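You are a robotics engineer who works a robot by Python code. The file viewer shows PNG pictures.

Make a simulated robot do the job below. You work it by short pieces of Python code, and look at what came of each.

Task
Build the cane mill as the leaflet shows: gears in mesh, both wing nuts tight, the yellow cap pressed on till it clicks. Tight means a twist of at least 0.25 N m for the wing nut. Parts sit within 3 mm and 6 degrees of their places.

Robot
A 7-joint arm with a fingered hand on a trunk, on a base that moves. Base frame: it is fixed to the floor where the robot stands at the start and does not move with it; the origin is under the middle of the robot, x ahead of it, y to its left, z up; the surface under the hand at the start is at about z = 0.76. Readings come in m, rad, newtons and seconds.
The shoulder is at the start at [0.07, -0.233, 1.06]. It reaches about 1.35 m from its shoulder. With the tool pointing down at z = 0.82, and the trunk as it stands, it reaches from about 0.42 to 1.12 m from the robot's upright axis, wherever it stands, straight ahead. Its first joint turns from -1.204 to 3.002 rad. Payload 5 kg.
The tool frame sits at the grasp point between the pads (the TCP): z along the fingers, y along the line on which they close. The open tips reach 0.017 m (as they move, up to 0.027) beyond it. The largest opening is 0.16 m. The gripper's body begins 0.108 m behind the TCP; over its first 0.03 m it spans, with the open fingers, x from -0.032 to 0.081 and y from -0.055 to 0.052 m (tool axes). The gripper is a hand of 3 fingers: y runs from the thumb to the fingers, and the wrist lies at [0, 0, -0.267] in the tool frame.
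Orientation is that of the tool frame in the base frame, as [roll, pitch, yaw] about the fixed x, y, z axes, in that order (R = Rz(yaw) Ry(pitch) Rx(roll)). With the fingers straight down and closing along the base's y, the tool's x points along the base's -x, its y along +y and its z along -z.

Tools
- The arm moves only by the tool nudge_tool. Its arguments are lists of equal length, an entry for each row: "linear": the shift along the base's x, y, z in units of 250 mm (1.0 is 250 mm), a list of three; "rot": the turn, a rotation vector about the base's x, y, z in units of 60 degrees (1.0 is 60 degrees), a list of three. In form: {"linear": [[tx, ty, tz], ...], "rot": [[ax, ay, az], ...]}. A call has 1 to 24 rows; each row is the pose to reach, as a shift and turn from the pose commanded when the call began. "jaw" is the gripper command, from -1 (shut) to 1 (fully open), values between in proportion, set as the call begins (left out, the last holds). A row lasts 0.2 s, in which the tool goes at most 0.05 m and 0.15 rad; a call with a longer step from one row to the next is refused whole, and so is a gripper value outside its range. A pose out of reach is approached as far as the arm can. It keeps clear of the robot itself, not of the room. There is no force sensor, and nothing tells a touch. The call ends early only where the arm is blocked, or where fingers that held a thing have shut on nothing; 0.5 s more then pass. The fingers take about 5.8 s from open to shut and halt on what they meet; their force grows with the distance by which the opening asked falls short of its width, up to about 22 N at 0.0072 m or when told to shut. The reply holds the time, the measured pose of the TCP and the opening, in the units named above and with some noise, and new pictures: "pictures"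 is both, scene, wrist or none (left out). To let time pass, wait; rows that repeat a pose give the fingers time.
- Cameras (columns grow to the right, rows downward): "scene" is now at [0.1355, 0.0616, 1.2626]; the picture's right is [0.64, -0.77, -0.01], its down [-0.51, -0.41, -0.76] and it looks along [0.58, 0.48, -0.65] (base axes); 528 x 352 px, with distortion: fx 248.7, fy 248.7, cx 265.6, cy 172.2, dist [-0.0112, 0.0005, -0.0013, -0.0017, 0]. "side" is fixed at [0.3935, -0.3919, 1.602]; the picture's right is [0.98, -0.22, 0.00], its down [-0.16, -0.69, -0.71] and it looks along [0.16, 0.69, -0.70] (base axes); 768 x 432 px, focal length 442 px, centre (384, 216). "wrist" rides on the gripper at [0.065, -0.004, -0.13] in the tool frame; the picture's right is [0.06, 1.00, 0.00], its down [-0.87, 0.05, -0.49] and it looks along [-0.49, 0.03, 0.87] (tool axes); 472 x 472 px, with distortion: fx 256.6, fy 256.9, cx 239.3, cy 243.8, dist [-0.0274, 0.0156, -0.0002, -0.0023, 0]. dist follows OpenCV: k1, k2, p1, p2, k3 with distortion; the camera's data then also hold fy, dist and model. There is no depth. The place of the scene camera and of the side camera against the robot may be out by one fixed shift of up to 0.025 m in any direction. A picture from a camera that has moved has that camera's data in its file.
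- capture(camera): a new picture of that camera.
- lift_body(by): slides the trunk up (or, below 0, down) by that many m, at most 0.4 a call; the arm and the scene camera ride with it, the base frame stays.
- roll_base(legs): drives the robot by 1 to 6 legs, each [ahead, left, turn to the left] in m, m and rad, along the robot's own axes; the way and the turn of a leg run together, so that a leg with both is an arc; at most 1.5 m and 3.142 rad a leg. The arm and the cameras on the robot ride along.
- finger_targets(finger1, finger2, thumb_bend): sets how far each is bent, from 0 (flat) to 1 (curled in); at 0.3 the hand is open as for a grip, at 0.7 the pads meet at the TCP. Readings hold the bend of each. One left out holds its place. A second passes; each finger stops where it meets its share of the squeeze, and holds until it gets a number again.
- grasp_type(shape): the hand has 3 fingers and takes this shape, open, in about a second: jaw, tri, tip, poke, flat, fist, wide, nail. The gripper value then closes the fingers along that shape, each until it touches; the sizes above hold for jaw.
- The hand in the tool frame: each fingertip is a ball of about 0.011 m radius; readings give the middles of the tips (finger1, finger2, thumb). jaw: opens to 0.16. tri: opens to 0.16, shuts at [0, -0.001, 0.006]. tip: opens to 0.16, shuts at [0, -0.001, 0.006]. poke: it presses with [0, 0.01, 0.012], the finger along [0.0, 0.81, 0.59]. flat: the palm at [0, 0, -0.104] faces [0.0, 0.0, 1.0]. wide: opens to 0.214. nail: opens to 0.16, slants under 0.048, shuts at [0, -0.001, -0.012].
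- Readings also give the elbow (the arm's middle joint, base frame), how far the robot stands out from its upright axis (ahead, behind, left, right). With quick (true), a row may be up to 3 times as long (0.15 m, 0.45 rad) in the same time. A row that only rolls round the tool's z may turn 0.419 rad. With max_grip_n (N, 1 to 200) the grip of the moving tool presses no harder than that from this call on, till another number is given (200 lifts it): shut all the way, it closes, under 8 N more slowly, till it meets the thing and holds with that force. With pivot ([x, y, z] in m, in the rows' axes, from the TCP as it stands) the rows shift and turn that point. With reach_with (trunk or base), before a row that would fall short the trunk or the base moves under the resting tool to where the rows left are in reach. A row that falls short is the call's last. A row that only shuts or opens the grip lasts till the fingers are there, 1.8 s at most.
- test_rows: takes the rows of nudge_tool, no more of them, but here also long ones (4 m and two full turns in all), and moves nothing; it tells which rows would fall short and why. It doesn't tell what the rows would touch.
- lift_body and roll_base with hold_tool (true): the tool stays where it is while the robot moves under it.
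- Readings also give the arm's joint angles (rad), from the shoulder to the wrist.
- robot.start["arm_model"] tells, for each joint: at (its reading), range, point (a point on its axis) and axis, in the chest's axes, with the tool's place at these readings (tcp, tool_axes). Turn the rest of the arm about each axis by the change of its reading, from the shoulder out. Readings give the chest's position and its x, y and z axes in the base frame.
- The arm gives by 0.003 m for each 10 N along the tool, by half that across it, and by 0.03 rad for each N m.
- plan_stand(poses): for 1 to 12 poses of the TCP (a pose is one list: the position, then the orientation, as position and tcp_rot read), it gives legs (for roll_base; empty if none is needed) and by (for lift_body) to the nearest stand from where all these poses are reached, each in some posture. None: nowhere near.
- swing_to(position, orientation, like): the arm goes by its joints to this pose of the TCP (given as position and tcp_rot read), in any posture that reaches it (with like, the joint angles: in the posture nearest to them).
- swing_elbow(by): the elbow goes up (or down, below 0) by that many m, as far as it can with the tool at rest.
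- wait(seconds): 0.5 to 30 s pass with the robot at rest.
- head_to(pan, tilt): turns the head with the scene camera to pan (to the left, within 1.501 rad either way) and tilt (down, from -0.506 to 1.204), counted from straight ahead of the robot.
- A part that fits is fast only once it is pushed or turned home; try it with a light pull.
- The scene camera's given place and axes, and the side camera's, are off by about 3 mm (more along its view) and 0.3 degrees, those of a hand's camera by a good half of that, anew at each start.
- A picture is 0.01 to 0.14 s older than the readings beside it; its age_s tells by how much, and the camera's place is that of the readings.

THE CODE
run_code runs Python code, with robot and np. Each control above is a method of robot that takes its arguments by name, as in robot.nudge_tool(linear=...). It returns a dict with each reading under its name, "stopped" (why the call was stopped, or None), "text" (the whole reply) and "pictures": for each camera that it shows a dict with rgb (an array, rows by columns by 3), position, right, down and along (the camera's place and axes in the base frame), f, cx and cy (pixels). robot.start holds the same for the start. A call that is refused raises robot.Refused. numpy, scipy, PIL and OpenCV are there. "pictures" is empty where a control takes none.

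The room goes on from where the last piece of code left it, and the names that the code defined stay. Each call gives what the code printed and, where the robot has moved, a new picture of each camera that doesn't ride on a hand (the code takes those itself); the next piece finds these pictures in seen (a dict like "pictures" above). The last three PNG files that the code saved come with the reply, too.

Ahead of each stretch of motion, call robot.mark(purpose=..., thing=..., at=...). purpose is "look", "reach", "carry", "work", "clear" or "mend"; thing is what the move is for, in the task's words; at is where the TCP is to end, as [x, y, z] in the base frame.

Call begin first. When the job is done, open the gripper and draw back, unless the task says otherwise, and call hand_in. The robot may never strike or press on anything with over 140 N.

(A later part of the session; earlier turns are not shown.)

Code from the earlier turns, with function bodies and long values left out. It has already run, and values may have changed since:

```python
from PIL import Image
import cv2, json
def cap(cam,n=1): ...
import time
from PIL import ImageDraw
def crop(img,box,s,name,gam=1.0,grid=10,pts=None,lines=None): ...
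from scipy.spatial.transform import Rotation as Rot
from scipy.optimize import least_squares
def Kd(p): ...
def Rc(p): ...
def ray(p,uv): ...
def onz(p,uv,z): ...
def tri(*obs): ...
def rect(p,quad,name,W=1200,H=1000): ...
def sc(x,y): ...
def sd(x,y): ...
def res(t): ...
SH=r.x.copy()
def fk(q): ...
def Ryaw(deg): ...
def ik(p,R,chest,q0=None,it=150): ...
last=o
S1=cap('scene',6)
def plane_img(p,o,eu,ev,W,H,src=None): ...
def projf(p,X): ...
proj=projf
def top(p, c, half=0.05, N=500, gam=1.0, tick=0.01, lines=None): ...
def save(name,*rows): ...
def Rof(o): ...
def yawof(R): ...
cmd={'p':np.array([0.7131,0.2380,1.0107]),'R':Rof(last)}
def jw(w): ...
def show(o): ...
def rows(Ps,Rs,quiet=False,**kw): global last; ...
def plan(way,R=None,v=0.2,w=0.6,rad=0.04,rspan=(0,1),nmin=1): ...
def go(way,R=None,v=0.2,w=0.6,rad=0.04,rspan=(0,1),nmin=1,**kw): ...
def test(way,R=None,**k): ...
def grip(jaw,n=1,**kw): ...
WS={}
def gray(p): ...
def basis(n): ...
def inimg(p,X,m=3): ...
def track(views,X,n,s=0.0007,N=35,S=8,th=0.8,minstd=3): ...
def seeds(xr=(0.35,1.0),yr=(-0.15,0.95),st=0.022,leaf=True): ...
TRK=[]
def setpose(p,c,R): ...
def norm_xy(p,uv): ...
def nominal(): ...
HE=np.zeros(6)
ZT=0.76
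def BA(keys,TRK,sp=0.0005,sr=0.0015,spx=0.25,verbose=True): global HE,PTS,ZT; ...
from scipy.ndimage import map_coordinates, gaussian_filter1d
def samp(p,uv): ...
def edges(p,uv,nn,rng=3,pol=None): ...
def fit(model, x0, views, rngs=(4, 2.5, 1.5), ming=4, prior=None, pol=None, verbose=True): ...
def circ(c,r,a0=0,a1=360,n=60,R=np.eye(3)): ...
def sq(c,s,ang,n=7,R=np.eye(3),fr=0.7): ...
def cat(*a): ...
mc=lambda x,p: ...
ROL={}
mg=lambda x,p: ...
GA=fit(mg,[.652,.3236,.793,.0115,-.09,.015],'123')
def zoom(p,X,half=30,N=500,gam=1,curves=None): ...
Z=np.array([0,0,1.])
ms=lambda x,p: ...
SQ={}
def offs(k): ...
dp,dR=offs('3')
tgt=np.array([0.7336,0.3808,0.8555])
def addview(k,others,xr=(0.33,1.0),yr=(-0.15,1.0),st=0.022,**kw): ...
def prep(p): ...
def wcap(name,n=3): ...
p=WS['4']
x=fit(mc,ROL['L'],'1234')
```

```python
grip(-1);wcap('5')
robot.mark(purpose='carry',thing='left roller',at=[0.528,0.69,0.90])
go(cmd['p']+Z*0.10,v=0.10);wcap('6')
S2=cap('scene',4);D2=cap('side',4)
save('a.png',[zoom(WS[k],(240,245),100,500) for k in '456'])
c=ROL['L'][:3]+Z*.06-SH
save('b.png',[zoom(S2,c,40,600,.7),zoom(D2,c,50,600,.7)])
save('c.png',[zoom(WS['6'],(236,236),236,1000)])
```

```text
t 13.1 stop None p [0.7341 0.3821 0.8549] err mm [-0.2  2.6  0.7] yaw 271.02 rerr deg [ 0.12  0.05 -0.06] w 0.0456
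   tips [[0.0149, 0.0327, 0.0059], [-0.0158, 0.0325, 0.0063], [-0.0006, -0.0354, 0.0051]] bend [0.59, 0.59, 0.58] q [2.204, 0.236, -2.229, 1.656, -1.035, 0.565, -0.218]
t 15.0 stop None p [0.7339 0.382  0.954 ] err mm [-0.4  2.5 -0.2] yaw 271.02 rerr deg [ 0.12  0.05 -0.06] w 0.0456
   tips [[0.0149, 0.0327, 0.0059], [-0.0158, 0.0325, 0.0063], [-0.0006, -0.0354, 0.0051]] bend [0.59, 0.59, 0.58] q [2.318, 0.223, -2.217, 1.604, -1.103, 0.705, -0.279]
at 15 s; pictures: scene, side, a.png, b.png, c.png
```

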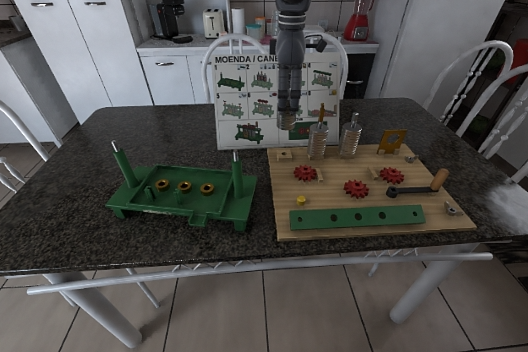

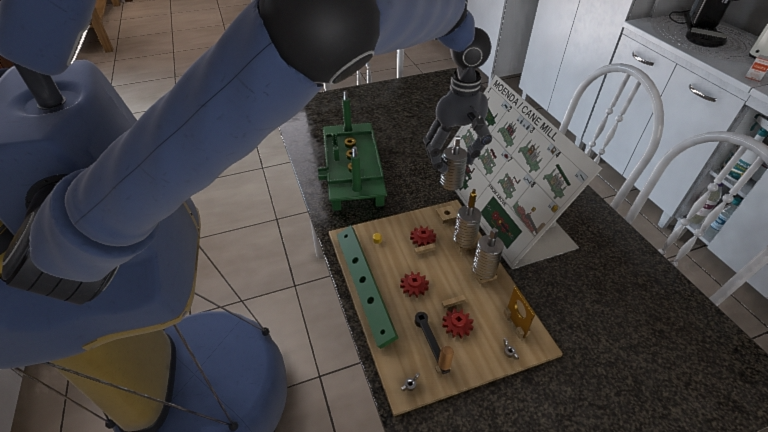

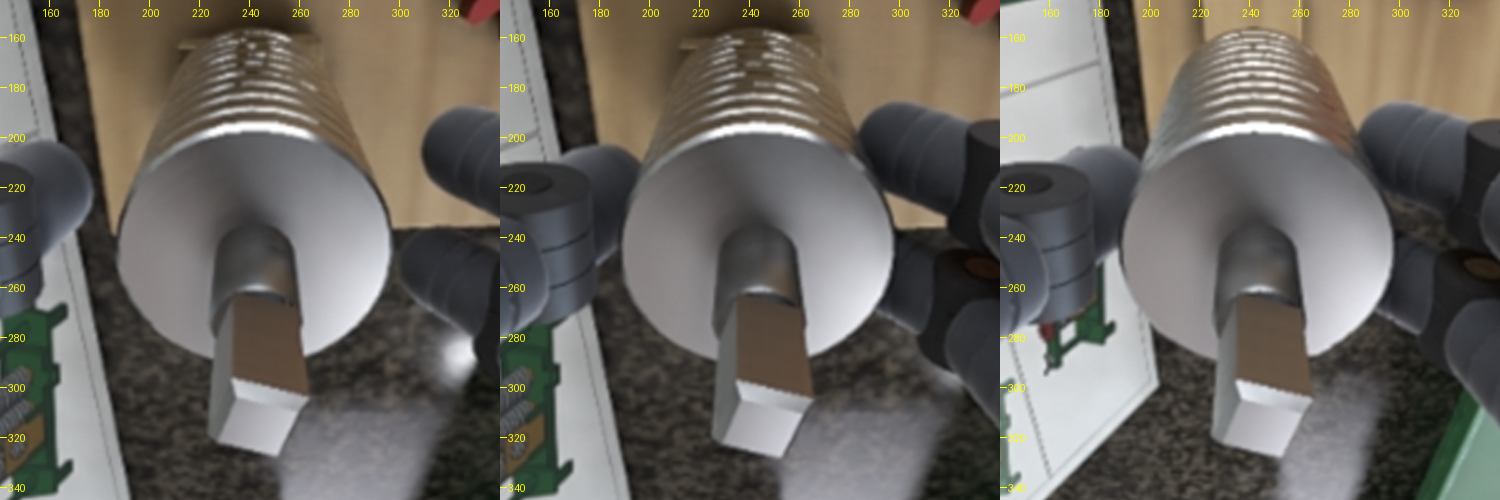

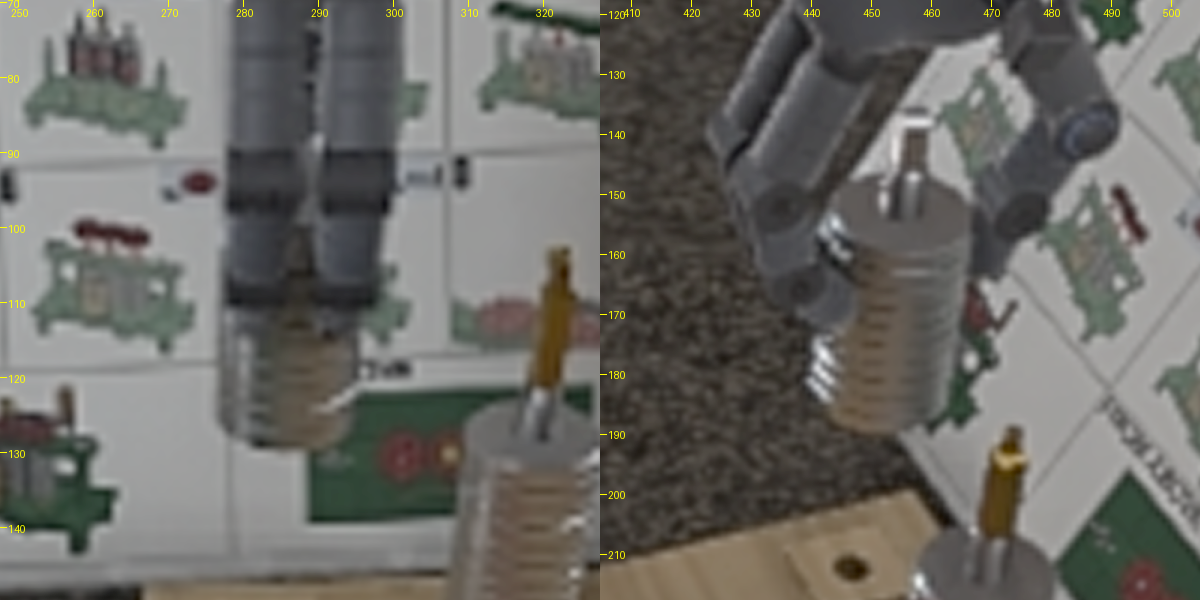

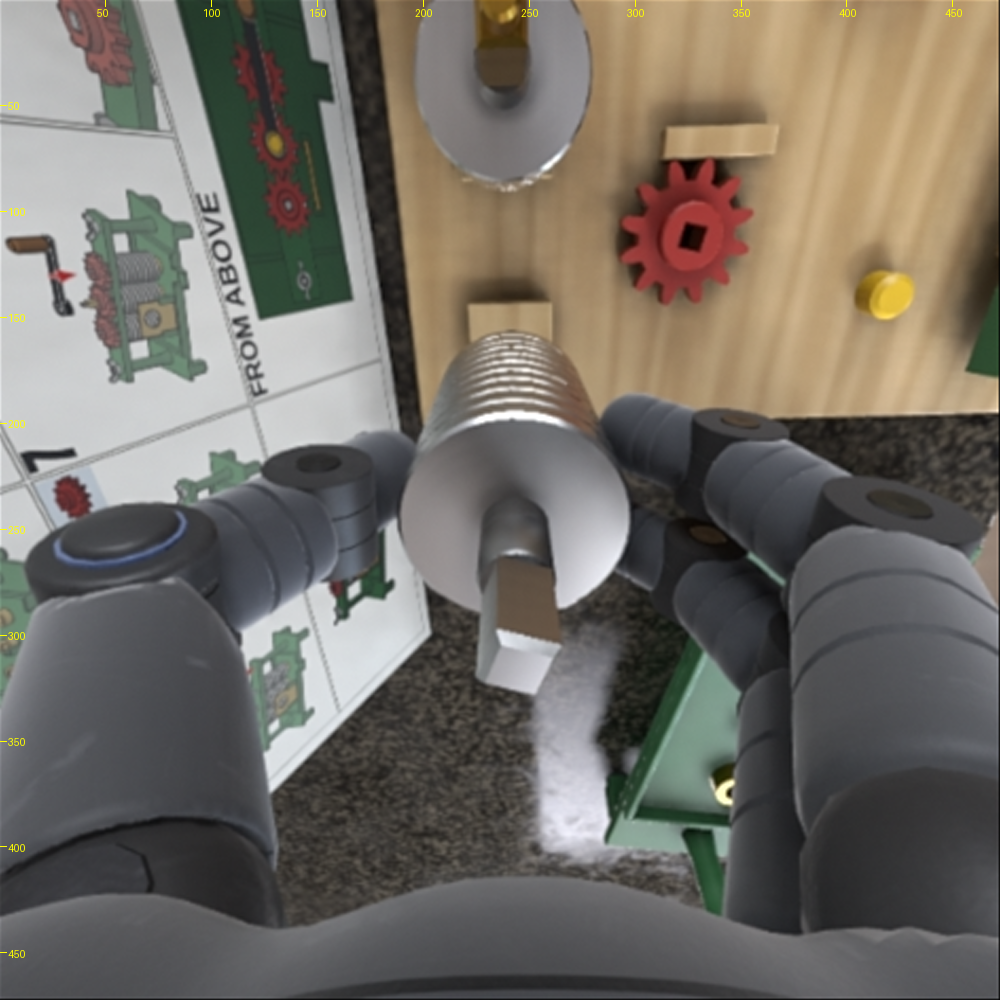

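```python
go([[0.65,0.62,0.965],[0.60,0.695,0.955]],265.5,rad=0.06);wcap('7')
addview('6','234');addview('7','2346');BA([k for k in WS if k!='5'],TRK,verbose=3)
save('a.png',[zoom(WS['7'],(236,236),236,1100,gam=.8)])
print(tri((S2,(284.5,153.5)),(D2,(446.5,212.3)))[0]+SH, onz(D2,(446.5,212.3),0.785-SH[2])+SH)
```

```text
t 18.1 stop None p [0.5993 0.6955 0.9557] err mm [-0.7  0.5  0.7] yaw 265.75 rerr deg [0.06 0.09 0.25] w 0.0456
   tips [[0.0149, 0.0327, 0.0059], [-0.0158, 0.0325, 0.0063], [-0.0006, -0.0354, 0.0051]] bend [0.59, 0.59, 0.58] q [2.269, -0.155, -1.93, 1.491, -1.143, 0.721, 0.182]
tracks 6 293
tracks 7 99
HE mm/mrad [-0.9183  0.0238  0.1307  2.3039  0.2734 -0.5929] sd [0.3318 0.3614 1.9587 0.6337 0.592  1.0432 1.9937] ZT 0.76022285372642 med px 0.03995915113344006
4 201 vs cam [ 0.5  0.4  0.1 -0.7  0.1 -0.5] vs tcp [-0.4 -1.  -0.1 -0.1 -0.2 -0.9]
6 353 vs cam [-1.   1.  -0.7 -1.3  0.  -0.2] vs tcp [ 0.  -0.6  1.5  0.2 -0.  -0.3]
7 99 vs cam [-0.4  0.3  0.2  0.4  0.1  0.1] vs tcp [ 0.4  0.6 -0.5  0.5  0.8 -0.1]
[0.7285 0.3823 0.7852] [0.7286 0.3826 0.785 ]
at 18 s; pictures: scene, side, a.png
```

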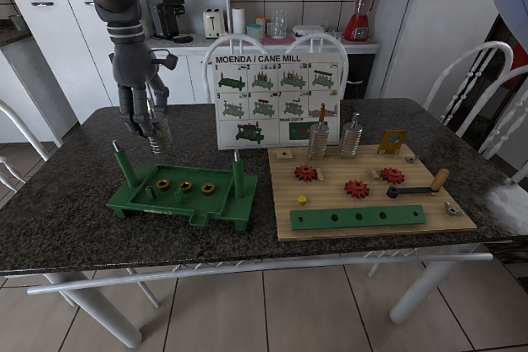

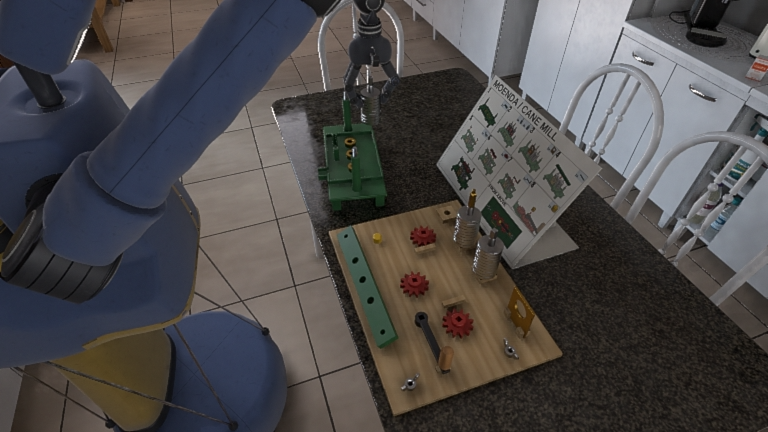

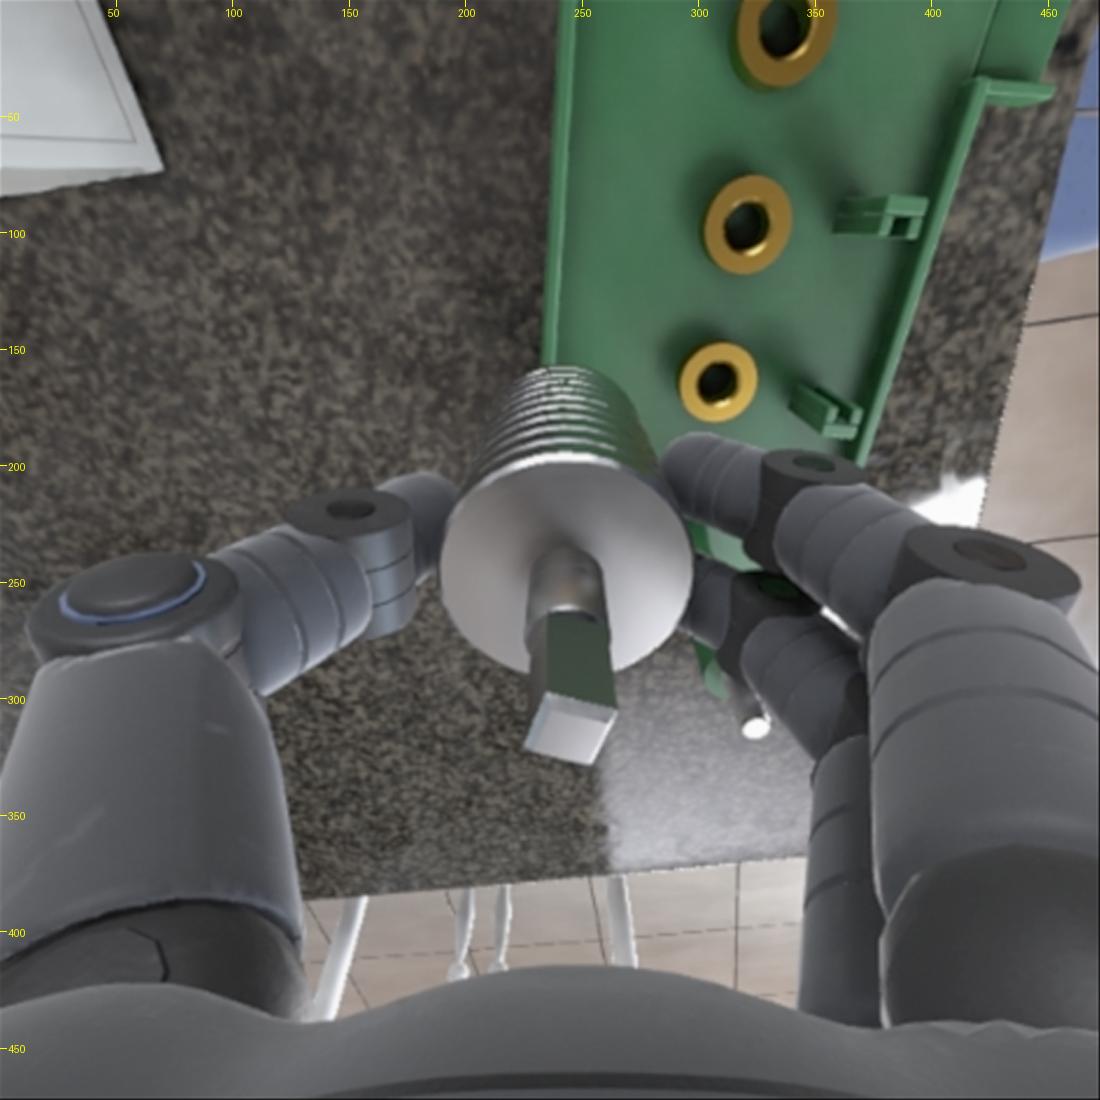

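```python
def u2(x,y,N=1100): return (x*472/N-.5,y*472/N-.5)
BU={}
for n,a,b in [('L',(324,371.3),u2(718,382)),('M',(339.5,349.2),u2(748,224)),('R',(357,323.8),u2(786,30))]:
    X,e=tri((WS['3'],a),(WS['7'],b));print(n,X,e)
def axis(th): return np.array([-np.sin(th),np.cos(th),0])
def mb(x,p): return cat(*[circ(x[:3]+axis(x[3])*x[4]*i,x[5],n=40) for i in(-1,0,1)])
MB=fit(mb,[0.524,0.631,0.829,np.radians(-4.5),0.059,0.0165],'37');print(np.degrees(MB[3]))
def toolview(k):
    p=WS[k];q=dict(p);tn,Rn=nominal();R0=Ryaw(270)
    setpose(q,R0@(tn+HE[:3]),R0@Rot.from_rotvec(HE[3:]).as_matrix()@Rn);return q
for k in '4567':
    q=toolview(k)
    a=fit(mc,[-0.0005,-0.0005,0.0194,0.0276],[q],prior=[1,1,1e-6,1])
    b=fit(ms,[-0.0005,-0.0005,0.0625,0.0108,np.radians(-16)],[q],prior=[1,1,1e-6,1,1])
def side(c,r,z0,z1,p,n=12):
    d=np.array(p['position'])[:2]-np.array(c)[:2];D=np.linalg.norm(d);a=np.arctan2(d[1],d[0]);b=np.arccos(r/D)
    X=[[c[0]+r*np.cos(a+s*b),c[1]+r*np.sin(a+s*b),z] for s in(-1,1) for z in np.linspace(z0,z1,n)];return np.array(X),np.tile(Z,(2*n,1))
save('a.png',[zoom(toolview(k),(240,245),100,700,curves=[mc(a,0),ms(b,0),circ(a[:3]-Z*.089,a[3]),side(a,a[3],a[2],a[2]-.089,q)]) for k in '47'])
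save('b.png',[zoom(WS[k],MB[:3],h,700,curves=[mb(MB,0)]) for k,h in [('3',45),('7',100)]])
```

```text
L [0.5333 0.6863 0.8306] [0.0001, 0.0001]
M [0.5284 0.6288 0.8304] [0.0003, 0.0003]
R [0.5225 0.5732 0.8284] [0.0007, 0.0007]
fit [0.5276, 0.63006, 0.82949, -0.07886, 0.05792, 0.01614] n [118, 104] med 0.13
-4.518525876214554
fit [-0.00106, -0.00041, 0.0194, 0.0276] n [47] med 0.13
fit [-0.0003, 0.00098, 0.0625, 0.0124, -0.25709] n [25] med 0.05
fit [-0.00159, -0.00024, 0.0194, 0.02764] n [47] med 0.14
fit [-0.0008, 0.00071, 0.0625, 0.01163, -0.02645] n [18] med 0.11
fit [-0.00154, -0.00029, 0.0194, 0.02757] n [43] med 0.17
fit [-0.00043, 0.00015, 0.0625, 0.01094, -0.01862] n [19] med 0.18
fit [-0.00175, -0.00017, 0.0194, 0.02777] n [37] med 0.11
fit [-0.00194, 0.00112, 0.0625, 0.01157, -0.25727] n [21] med 0.06
at 18 s; pictures: a.png, b.png
```

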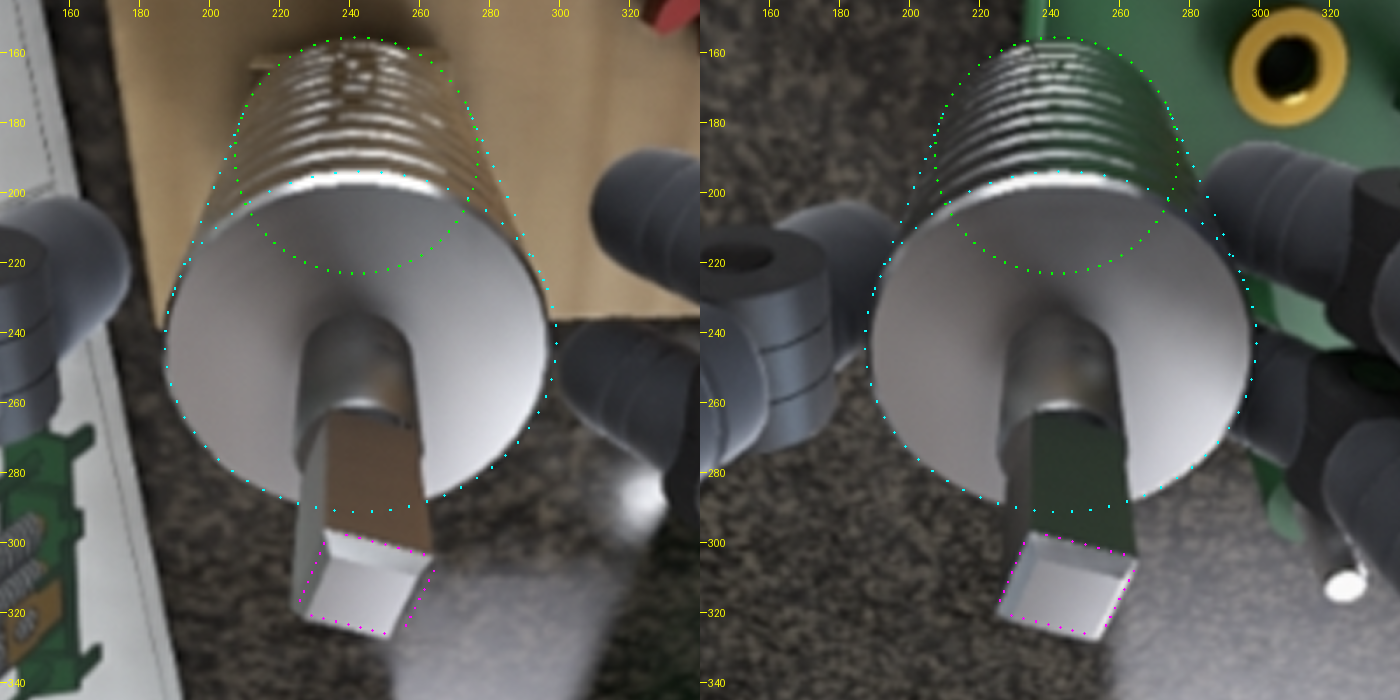

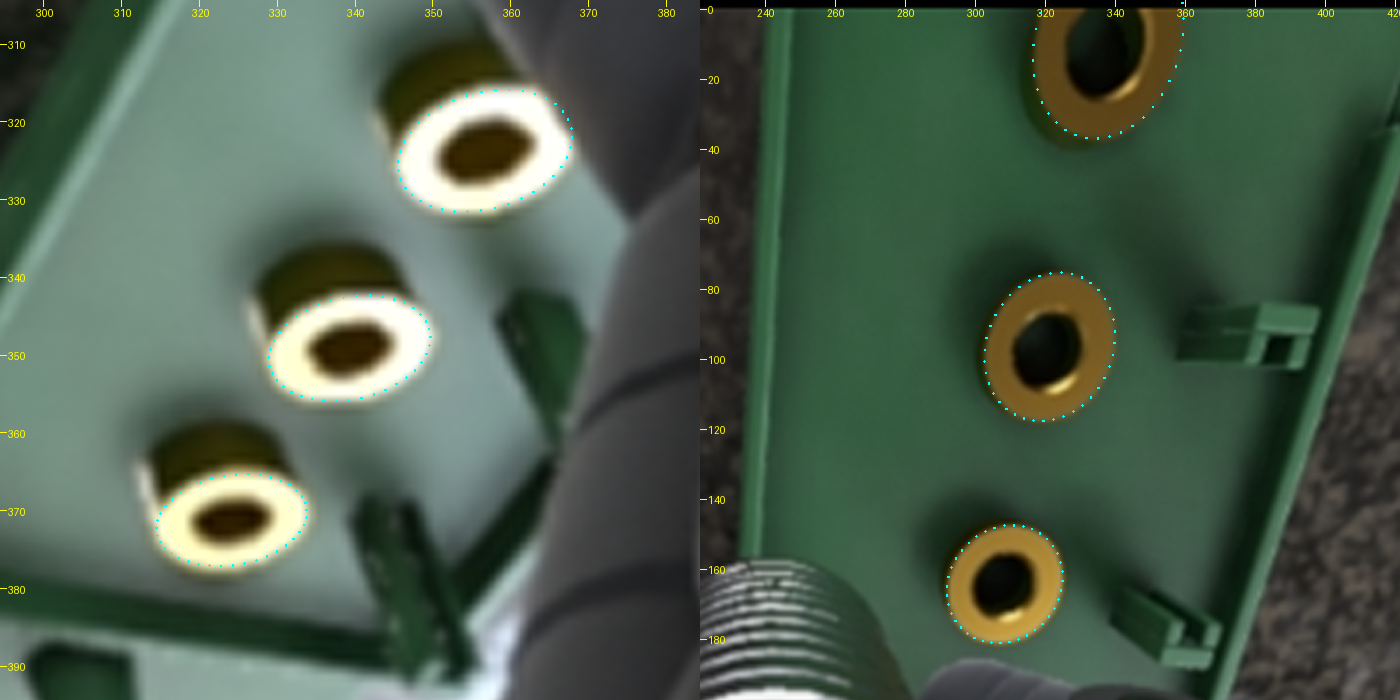

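```python
ROL['L']=fit(mc,ROL['L'],'1234')
p=WS['4'];held={'t':p['bR'].T@(ROL['L'][:3]-Z*0.105-p['bp'])+[0,0.0006,0],'R':p['bR'].T@Rot.from_euler('z',-15,degrees=True).as_matrix()};print(held['t'])
def Rz(d): return Rot.from_euler('z',d,degrees=True).as_matrix()
def aim(k,X,yaw,gr=1.0):
    # commanded pose that brings the held thing to X, yaw; uses the offsets seen in view k
    dp,dR=offs(k);Rt=Rz(yaw)@held['R'].T
    return np.array(X)-Rt@held['t']-dp,Rot.from_rotvec(-gr*Rot.from_matrix(dR).as_rotvec()).as_matrix()@Rt
def state(k,X,yaw):
    p=WS[k];e=p['bp']+p['bR']@held['t']-X;r=np.degrees(Rot.from_matrix(p['bR']@held['R']@Rz(yaw).T).as_rotvec())
    print('held - target mm',np.round(e*1e3,2),'deg',np.round(r,2));return e,r
def bush(i): return MB[:3]+axis(MB[3])*MB[4]*i
def loc(k,others,**kw):
    # localise one view against fixed ones
    n0=len(TRK);addview(k,others,**kw);p=WS[k];Xs=[];us=[]
    for t,o in TRK[n0:]:
        if t=='table':
            Xs.append(np.mean([onz(WS[j],o[j],ZT) for j in o if j!=k],0));us.append(o[k])
        elif len(o)>2: Xs.append(tri(*[(WS[j],o[j]) for j in o if j!=k])[0]);us.append(o[k])
    if len(Xs)<8: print('too few');return
    Xs=np.array(Xs);us=np.array(us);c0=np.array(p['position']);R0=Rc(p);q=dict(p)
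    def f(x):
        setpose(q,c0+x[:3]*1e-3,Rot.from_rotvec(x[3:]*1e-3).as_matrix()@R0);e=(proj(q,Xs)-us)/.2
        return np.r_[(e/np.sqrt(1+(e*e).sum(1,keepdims=True)/6)).ravel(),x[:3]/.4,x[3:]/1.0]
    r=least_squares(f,np.zeros(6));f(r.x);setpose(p,q['position'],Rc(q));tn,Rn=nominal()
    p['bR']=Rc(p)@Rn.T@Rot.from_rotvec(-HE[3:]).as_matrix();p['bp']=p['position']-p['bR']@(tn+HE[:3])
    print('loc',k,np.round(r.x,2),'med px',round(float(np.median(np.abs(r.fun)))*.2,3))
P_,R_=aim('7',bush(1)+Z*0.006,-19.5)
go([P_+Z*0.02,P_],R_,v=0.1,rad=0.02);wcap('8');t0=time.time();loc('8','367');print(time.time()-t0)
state('8',bush(1),-19.5)
mb2=lambda x,p: cat(*[circ(x[:3]+axis(x[3])*x[4]*i,x[5],n=40) for i in(-1,0)])
fit(mb2,MB,'8',prior=[1,1,1,1,1e-6,1e-6]);fit(mb,MB,'378')
save('a.png',[zoom(WS['8'],(236,236),236,1100,gam=.8,curves=[mb(MB,0)])])
```

```text
fit [0.73242, 0.38029, 0.87501, 0.02745] n [55, 55, 55, 50] med 0.19
[0.0006 0.0015 0.0851]
t 19.7 stop None p [0.5331 0.6889 0.9205] err mm [-1.   1.6  0.1] yaw 266.15 rerr deg [ 0.16  0.14 -0.08] w 0.0456
   tips [[0.0149, 0.0327, 0.0059], [-0.0158, 0.0325, 0.0063], [-0.0006, -0.0354, 0.0051]] bend [0.59, 0.59, 0.58] q [2.241, -0.117, -1.862, 1.676, -1.115, 0.616, 0.332]
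tracks 8 96
loc 8 [-0.11 -0.51 -0.25  1.8  -1.18  0.76] med px 0.037
1.800241470336914
held - target mm [-0.34  0.61  5.87] deg [ 0.23 -0.04 -0.21]
fit [0.52756, 0.63013, 0.82927, -0.08079, 0.05792, 0.01614] n [63] med 0.09
fit [0.52755, 0.63011, 0.82942, -0.07969, 0.05791, 0.01612] n [118, 104, 89] med 0.12
at 20 s; pictures: scene, side, a.png
```

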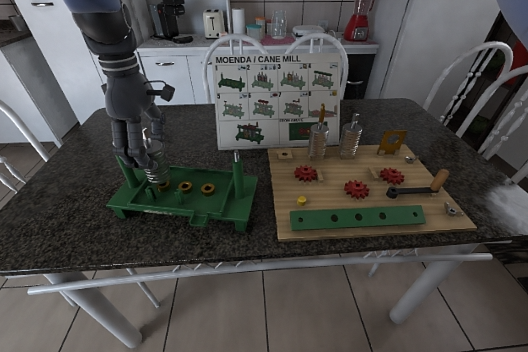

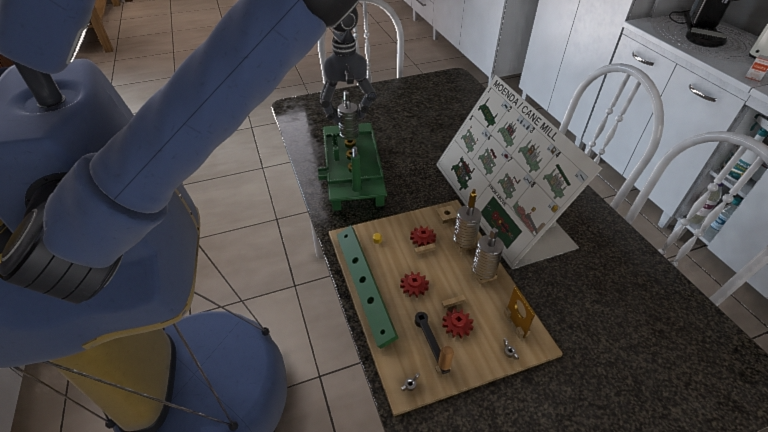

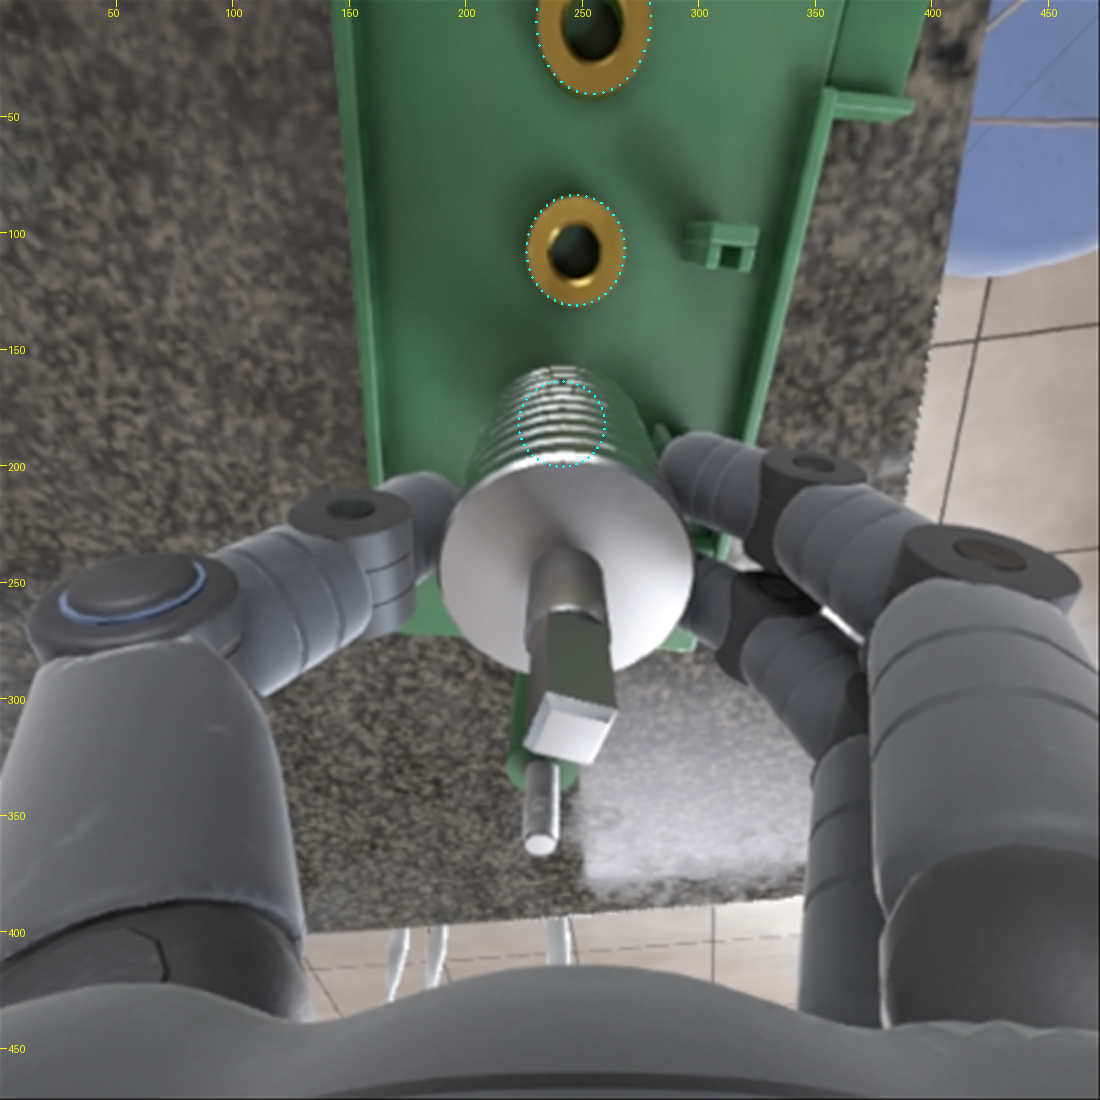

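```python
P_,R_=aim('8',bush(1)-Z*0.0165,-19.5)
go([P_+Z*0.019,P_],R_,v=0.03,rad=0.002,rspan=(0,.2));wcap('9');loc('9','78')
state('9',bush(1),-19.5)
fit(mb2,MB,'9',prior=[1,1,1,1,1e-6,1e-6])
for k in '89': a=fit(mc,[-0.0015,-0.0005,0.0194,0.0276],[toolview(k)],prior=[1,1,1e-6,1])
save('a.png',[zoom(toolview(k),(240,245),100,700,curves=[mc(a,0),ms(b,0)]) for k in '89'])
S2=cap('scene',4);D2=cap('side',4);c=bush(1)+Z*.03-SH
save('b.png',[zoom(S2,c,40,600,.7),zoom(D2,c,40,600,.7)])
```

```text
t 21.0 stop None p [0.5342 0.6891 0.8991] err mm [-0.3  2.   1.1] yaw 266.38 rerr deg [ 0.16  0.17 -0.06] w 0.0456
   tips [[0.0149, 0.0327, 0.0059], [-0.0158, 0.0325, 0.0063], [-0.0006, -0.0354, 0.0051]] bend [0.59, 0.59, 0.58] q [2.217, -0.124, -1.874, 1.681, -1.112, 0.592, 0.339]
tracks 9 137
loc 9 [-0.6  -0.98 -0.28 -0.24 -0.07 -0.82] med px 0.023
held - target mm [ -0.14  -1.04 -15.21] deg [-0.22  0.01 -0.19]
fit [0.52755, 0.63013, 0.82917, -0.08026, 0.05792, 0.01614] n [61] med 0.09
fit [-0.00155, -0.00022, 0.0194, 0.02766] n [37] med 0.16
fit [-0.00153, -0.0005, 0.0194, 0.02762] n [41] med 0.18
at 21 s; pictures: scene, side, a.png, b.png
```

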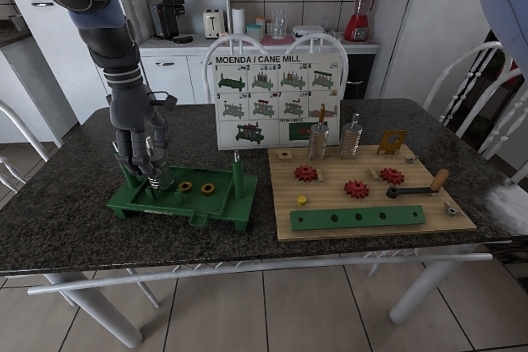

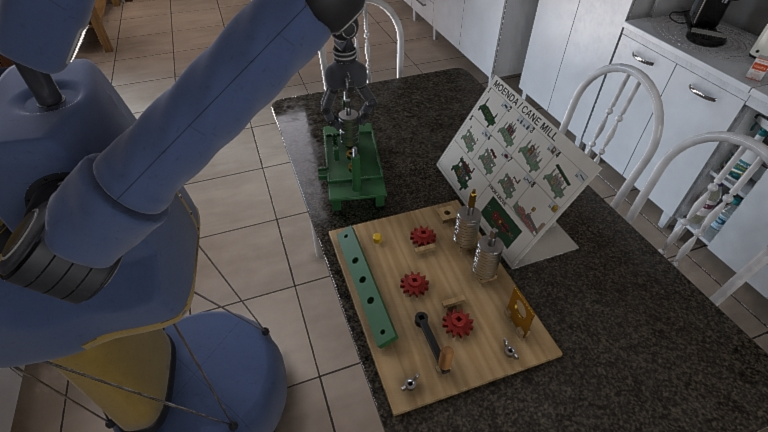

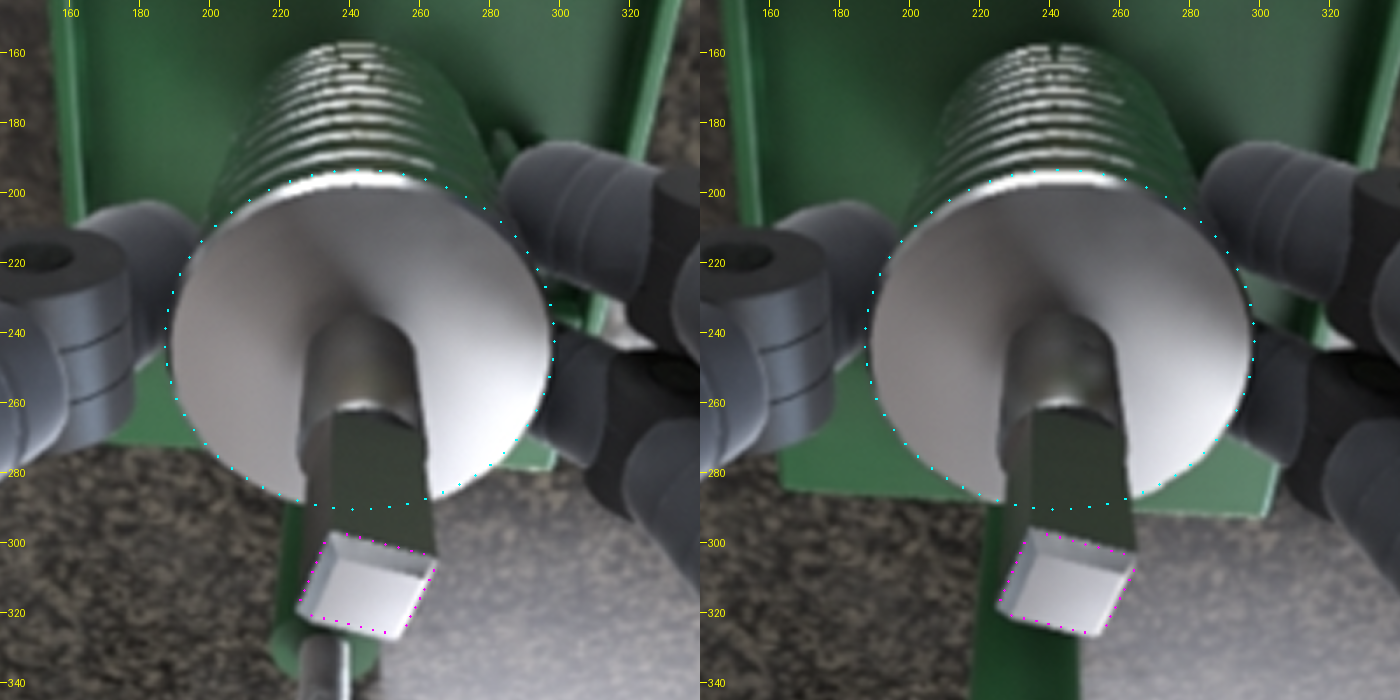

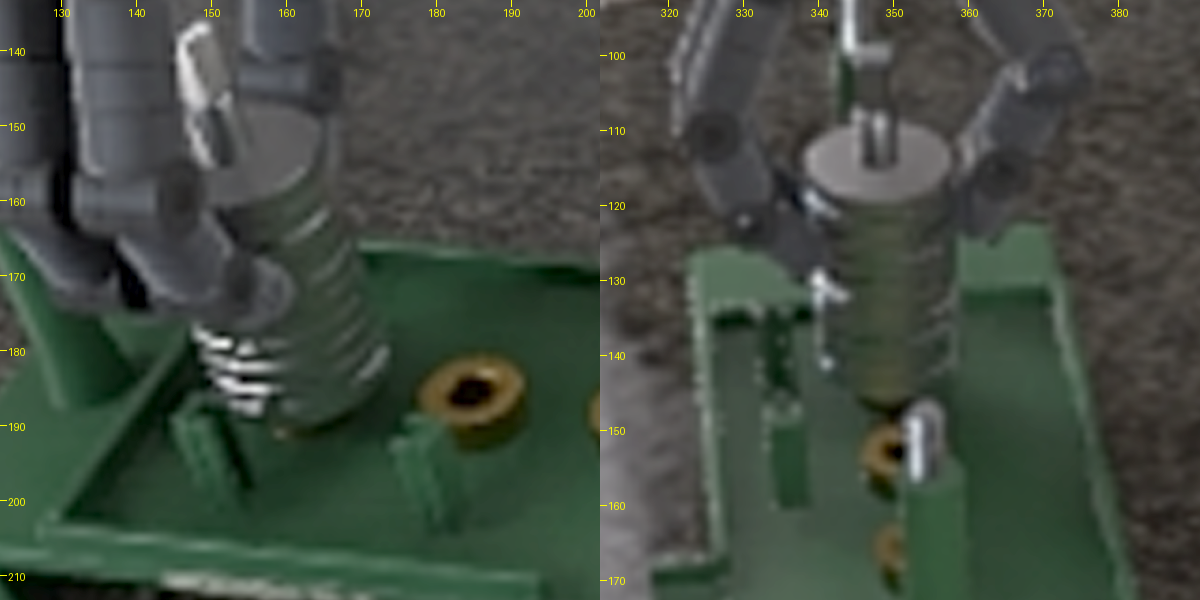

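```python
robot.mark(purpose='clear',thing='left roller',at=list(cmd['p']+Z*0.09))
grip(jw(0.075))
go(cmd['p']+Z*0.09,v=0.15);wcap('10');loc('10','789')
xl=fit(mc,np.r_[bush(1)+Z*.09,0.0275],['10'],prior=[1,1,1,1e-6]);print((xl[:3]-bush(1))*1e3)
ROL['M']=fit(mc,ROL['M'],'12346',prior=[1,1,1,1])
robot.mark(purpose='reach',thing='drive roller',at=[0.744,0.281,0.855])
dp,dR=offs('6')
go([[0.62,0.58,1.01],[0.74,0.34,1.0],np.r_[ROL['M'][:2],0.975]-dp],274,v=0.25,rad=0.08);wcap('11');loc('11','1236')
ROL['M']=fit(mc,ROL['M'],list('12346')+['11'])
save('a.png',[zoom(WS['10'],bush(1)+Z*.09,90,700,curves=[mc(xl,0)]),zoom(WS['11'],(236,236),236,700)])
save('b.png',[top(WS['11'],ROL['M'][:3]+Z*.06,.02),top(WS['11'],ROL['R'][:3]+Z*.043,.02),top(WS['10'],bush(1)+Z*.134,.02)])
```

```text
t 22.4 stop None p [0.5342 0.6892 0.8993] err mm [-0.3  2.1  1.3] yaw 266.26 rerr deg [ 0.16  0.17 -0.17] w 0.0743
   tips [[0.0153, 0.0484, 0.006], [-0.015, 0.0479, 0.0068], [0.0006, -0.0496, 0.0048]] bend [0.51, 0.51, 0.51] q [2.217, -0.124, -1.874, 1.681, -1.112, 0.592, 0.337]
t 23.7 stop None p [0.5352 0.6888 0.9893] err mm [0.7 1.7 1.3] yaw 266.38 rerr deg [ 0.16  0.17 -0.06] w 0.0744
   tips [[0.0153, 0.0484, 0.006], [-0.015, 0.0479, 0.0068], [0.0006, -0.0496, 0.0048]] bend [0.51, 0.51, 0.51] q [2.323, -0.113, -1.838, 1.62, -1.168, 0.724, 0.272]
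tracks 10 199
loc 10 [-0.77 -0.55  0.07  0.18  0.11 -0.16] med px 0.017
fit [0.53224, 0.68705, 0.91898, 0.0275] n [60] med 0.15
[ 0.0814 -0.7537 89.4897]
fit [0.74386, 0.2814, 0.87697, 0.02671] n [52, 49, 40, 21, 39] med 0.23
t 27.2 stop None p [0.7441 0.281  0.9738] err mm [-0.2  1.5  0.1] yaw 274.00 rerr deg [ 0.3  -0.13 -0.  ] w 0.0746
   tips [[0.0153, 0.0484, 0.006], [-0.015, 0.0479, 0.0068], [0.0006, -0.0496, 0.0048]] bend [0.51, 0.51, 0.51] q [2.337, 0.358, -2.238, 1.616, -1.185, 0.684, -0.487]
tracks 11 265
loc 11 [-0.89  0.61  0.49 -1.44  0.27 -0.24] med px 0.044
fit [0.74381, 0.2812, 0.87384, 0.02724] n [50, 56, 40, 18, 40, 54] med 0.26
at 27 s; pictures: scene, side, a.png, b.png
```

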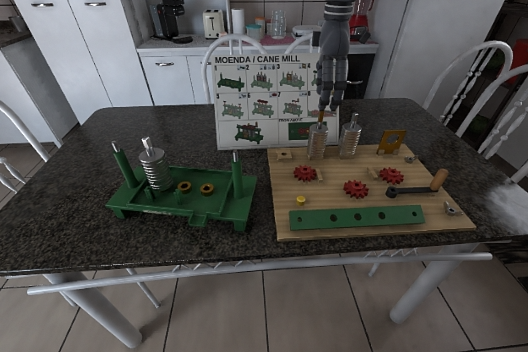

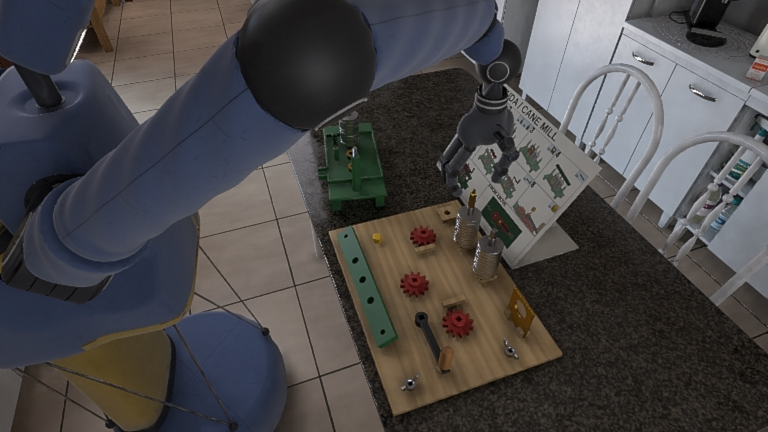

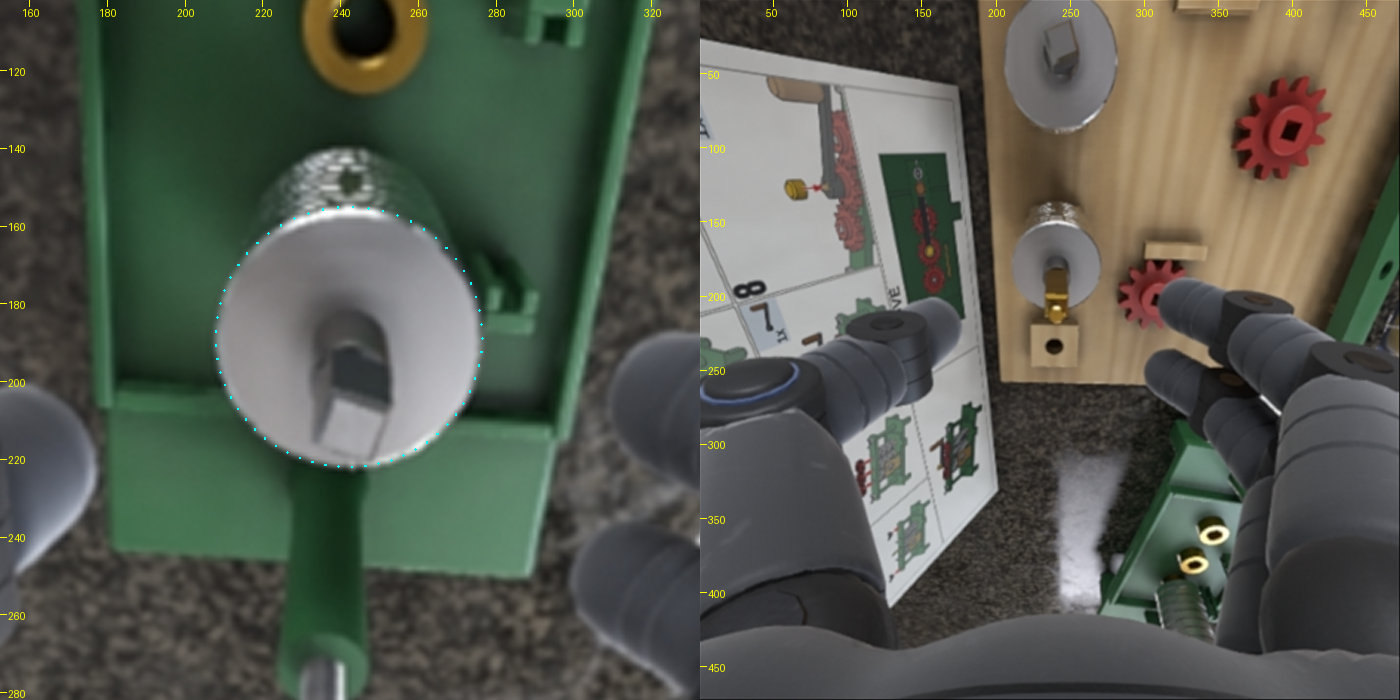

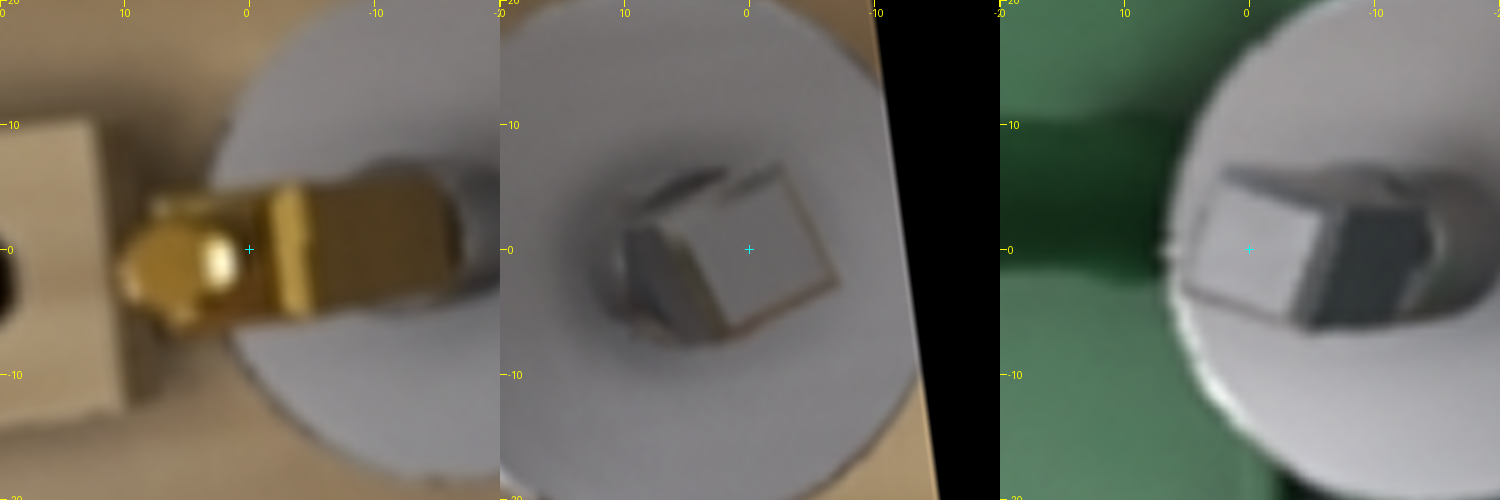

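```python
def to(k,X,yaw,gr=0.6):
    dp,dR=offs(k);return np.array(X)-dp,Rot.from_rotvec(-gr*Rot.from_matrix(dR).as_rotvec()).as_matrix()@(Ryaw(yaw) if np.isscalar(yaw) else yaw)
P_,R_=to('11',[ROL['M'][0]+0.001,ROL['M'][1],0.8555],274)
go([P_+Z*.06,P_],R_,v=0.12,rspan=(0,.5));wcap('12');loc('12',['3','4','11'])
grip(-1);wcap('13')
p=WS['12'];xm=fit(mc,np.r_[ROL['M'][:2],0.8748,.0275],['12','11'],prior=[1,1,1e-6,1]);print(p['bp'],p['bR'].T@(xm[:3]-p['bp']))
for k in ['12','13']: a=fit(mc,[-0.001,-0.0005,0.0194,0.0276],[toolview(k)],prior=[1,1,1e-6,1])
save('a.png',[zoom(toolview(k),(240,275),130,700,curves=[mc(a,0)]) for k in ['12','13']])
save('b.png',[top(WS['12'],xm[:3]+Z*.0625,.015,700),top(WS['4'],ROL['L'][:3]+Z*.044,.015,700)])
```

```text
t 28.9 stop None p [0.7446 0.2811 0.8547] err mm [-1.1  1.7  0.1] yaw 274.00 rerr deg [ 0.33 -0.22 -0.03] w 0.0746
   tips [[0.0153, 0.0484, 0.006], [-0.015, 0.0479, 0.0068], [0.0006, -0.0496, 0.0048]] bend [0.51, 0.51, 0.51] q [2.173, 0.4, -2.194, 1.674, -1.148, 0.503, -0.431]
tracks 12 80
loc 12 [ 0.57 -0.19  0.36  0.32  0.39 -0.4 ] med px 0.063
t 30.9 stop None p [0.7459 0.2813 0.8551] err mm [0.2 1.9 0.5] yaw 274.00 rerr deg [ 0.32 -0.16 -0.03] w 0.0465
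   tips [[0.0147, 0.0329, 0.0067], [-0.015, 0.0331, 0.0057], [0.0001, -0.0353, 0.0039]] bend [0.59, 0.59, 0.58] q [2.173, 0.4, -2.194, 1.674, -1.148, 0.503, -0.429]
fit [0.74377, 0.28107, 0.8748, 0.02718] n [52, 55] med 0.23
[0.745  0.2815 0.8553] [ 0.0003  0.0012 -0.0195]
fit [-0.00146, -0.00027, 0.0194, 0.02732] n [51] med 0.16
fit [-0.00191, 0.00038, 0.0194, 0.0275] n [46] med 0.15
at 31 s; pictures: scene, side, a.png, b.png
```

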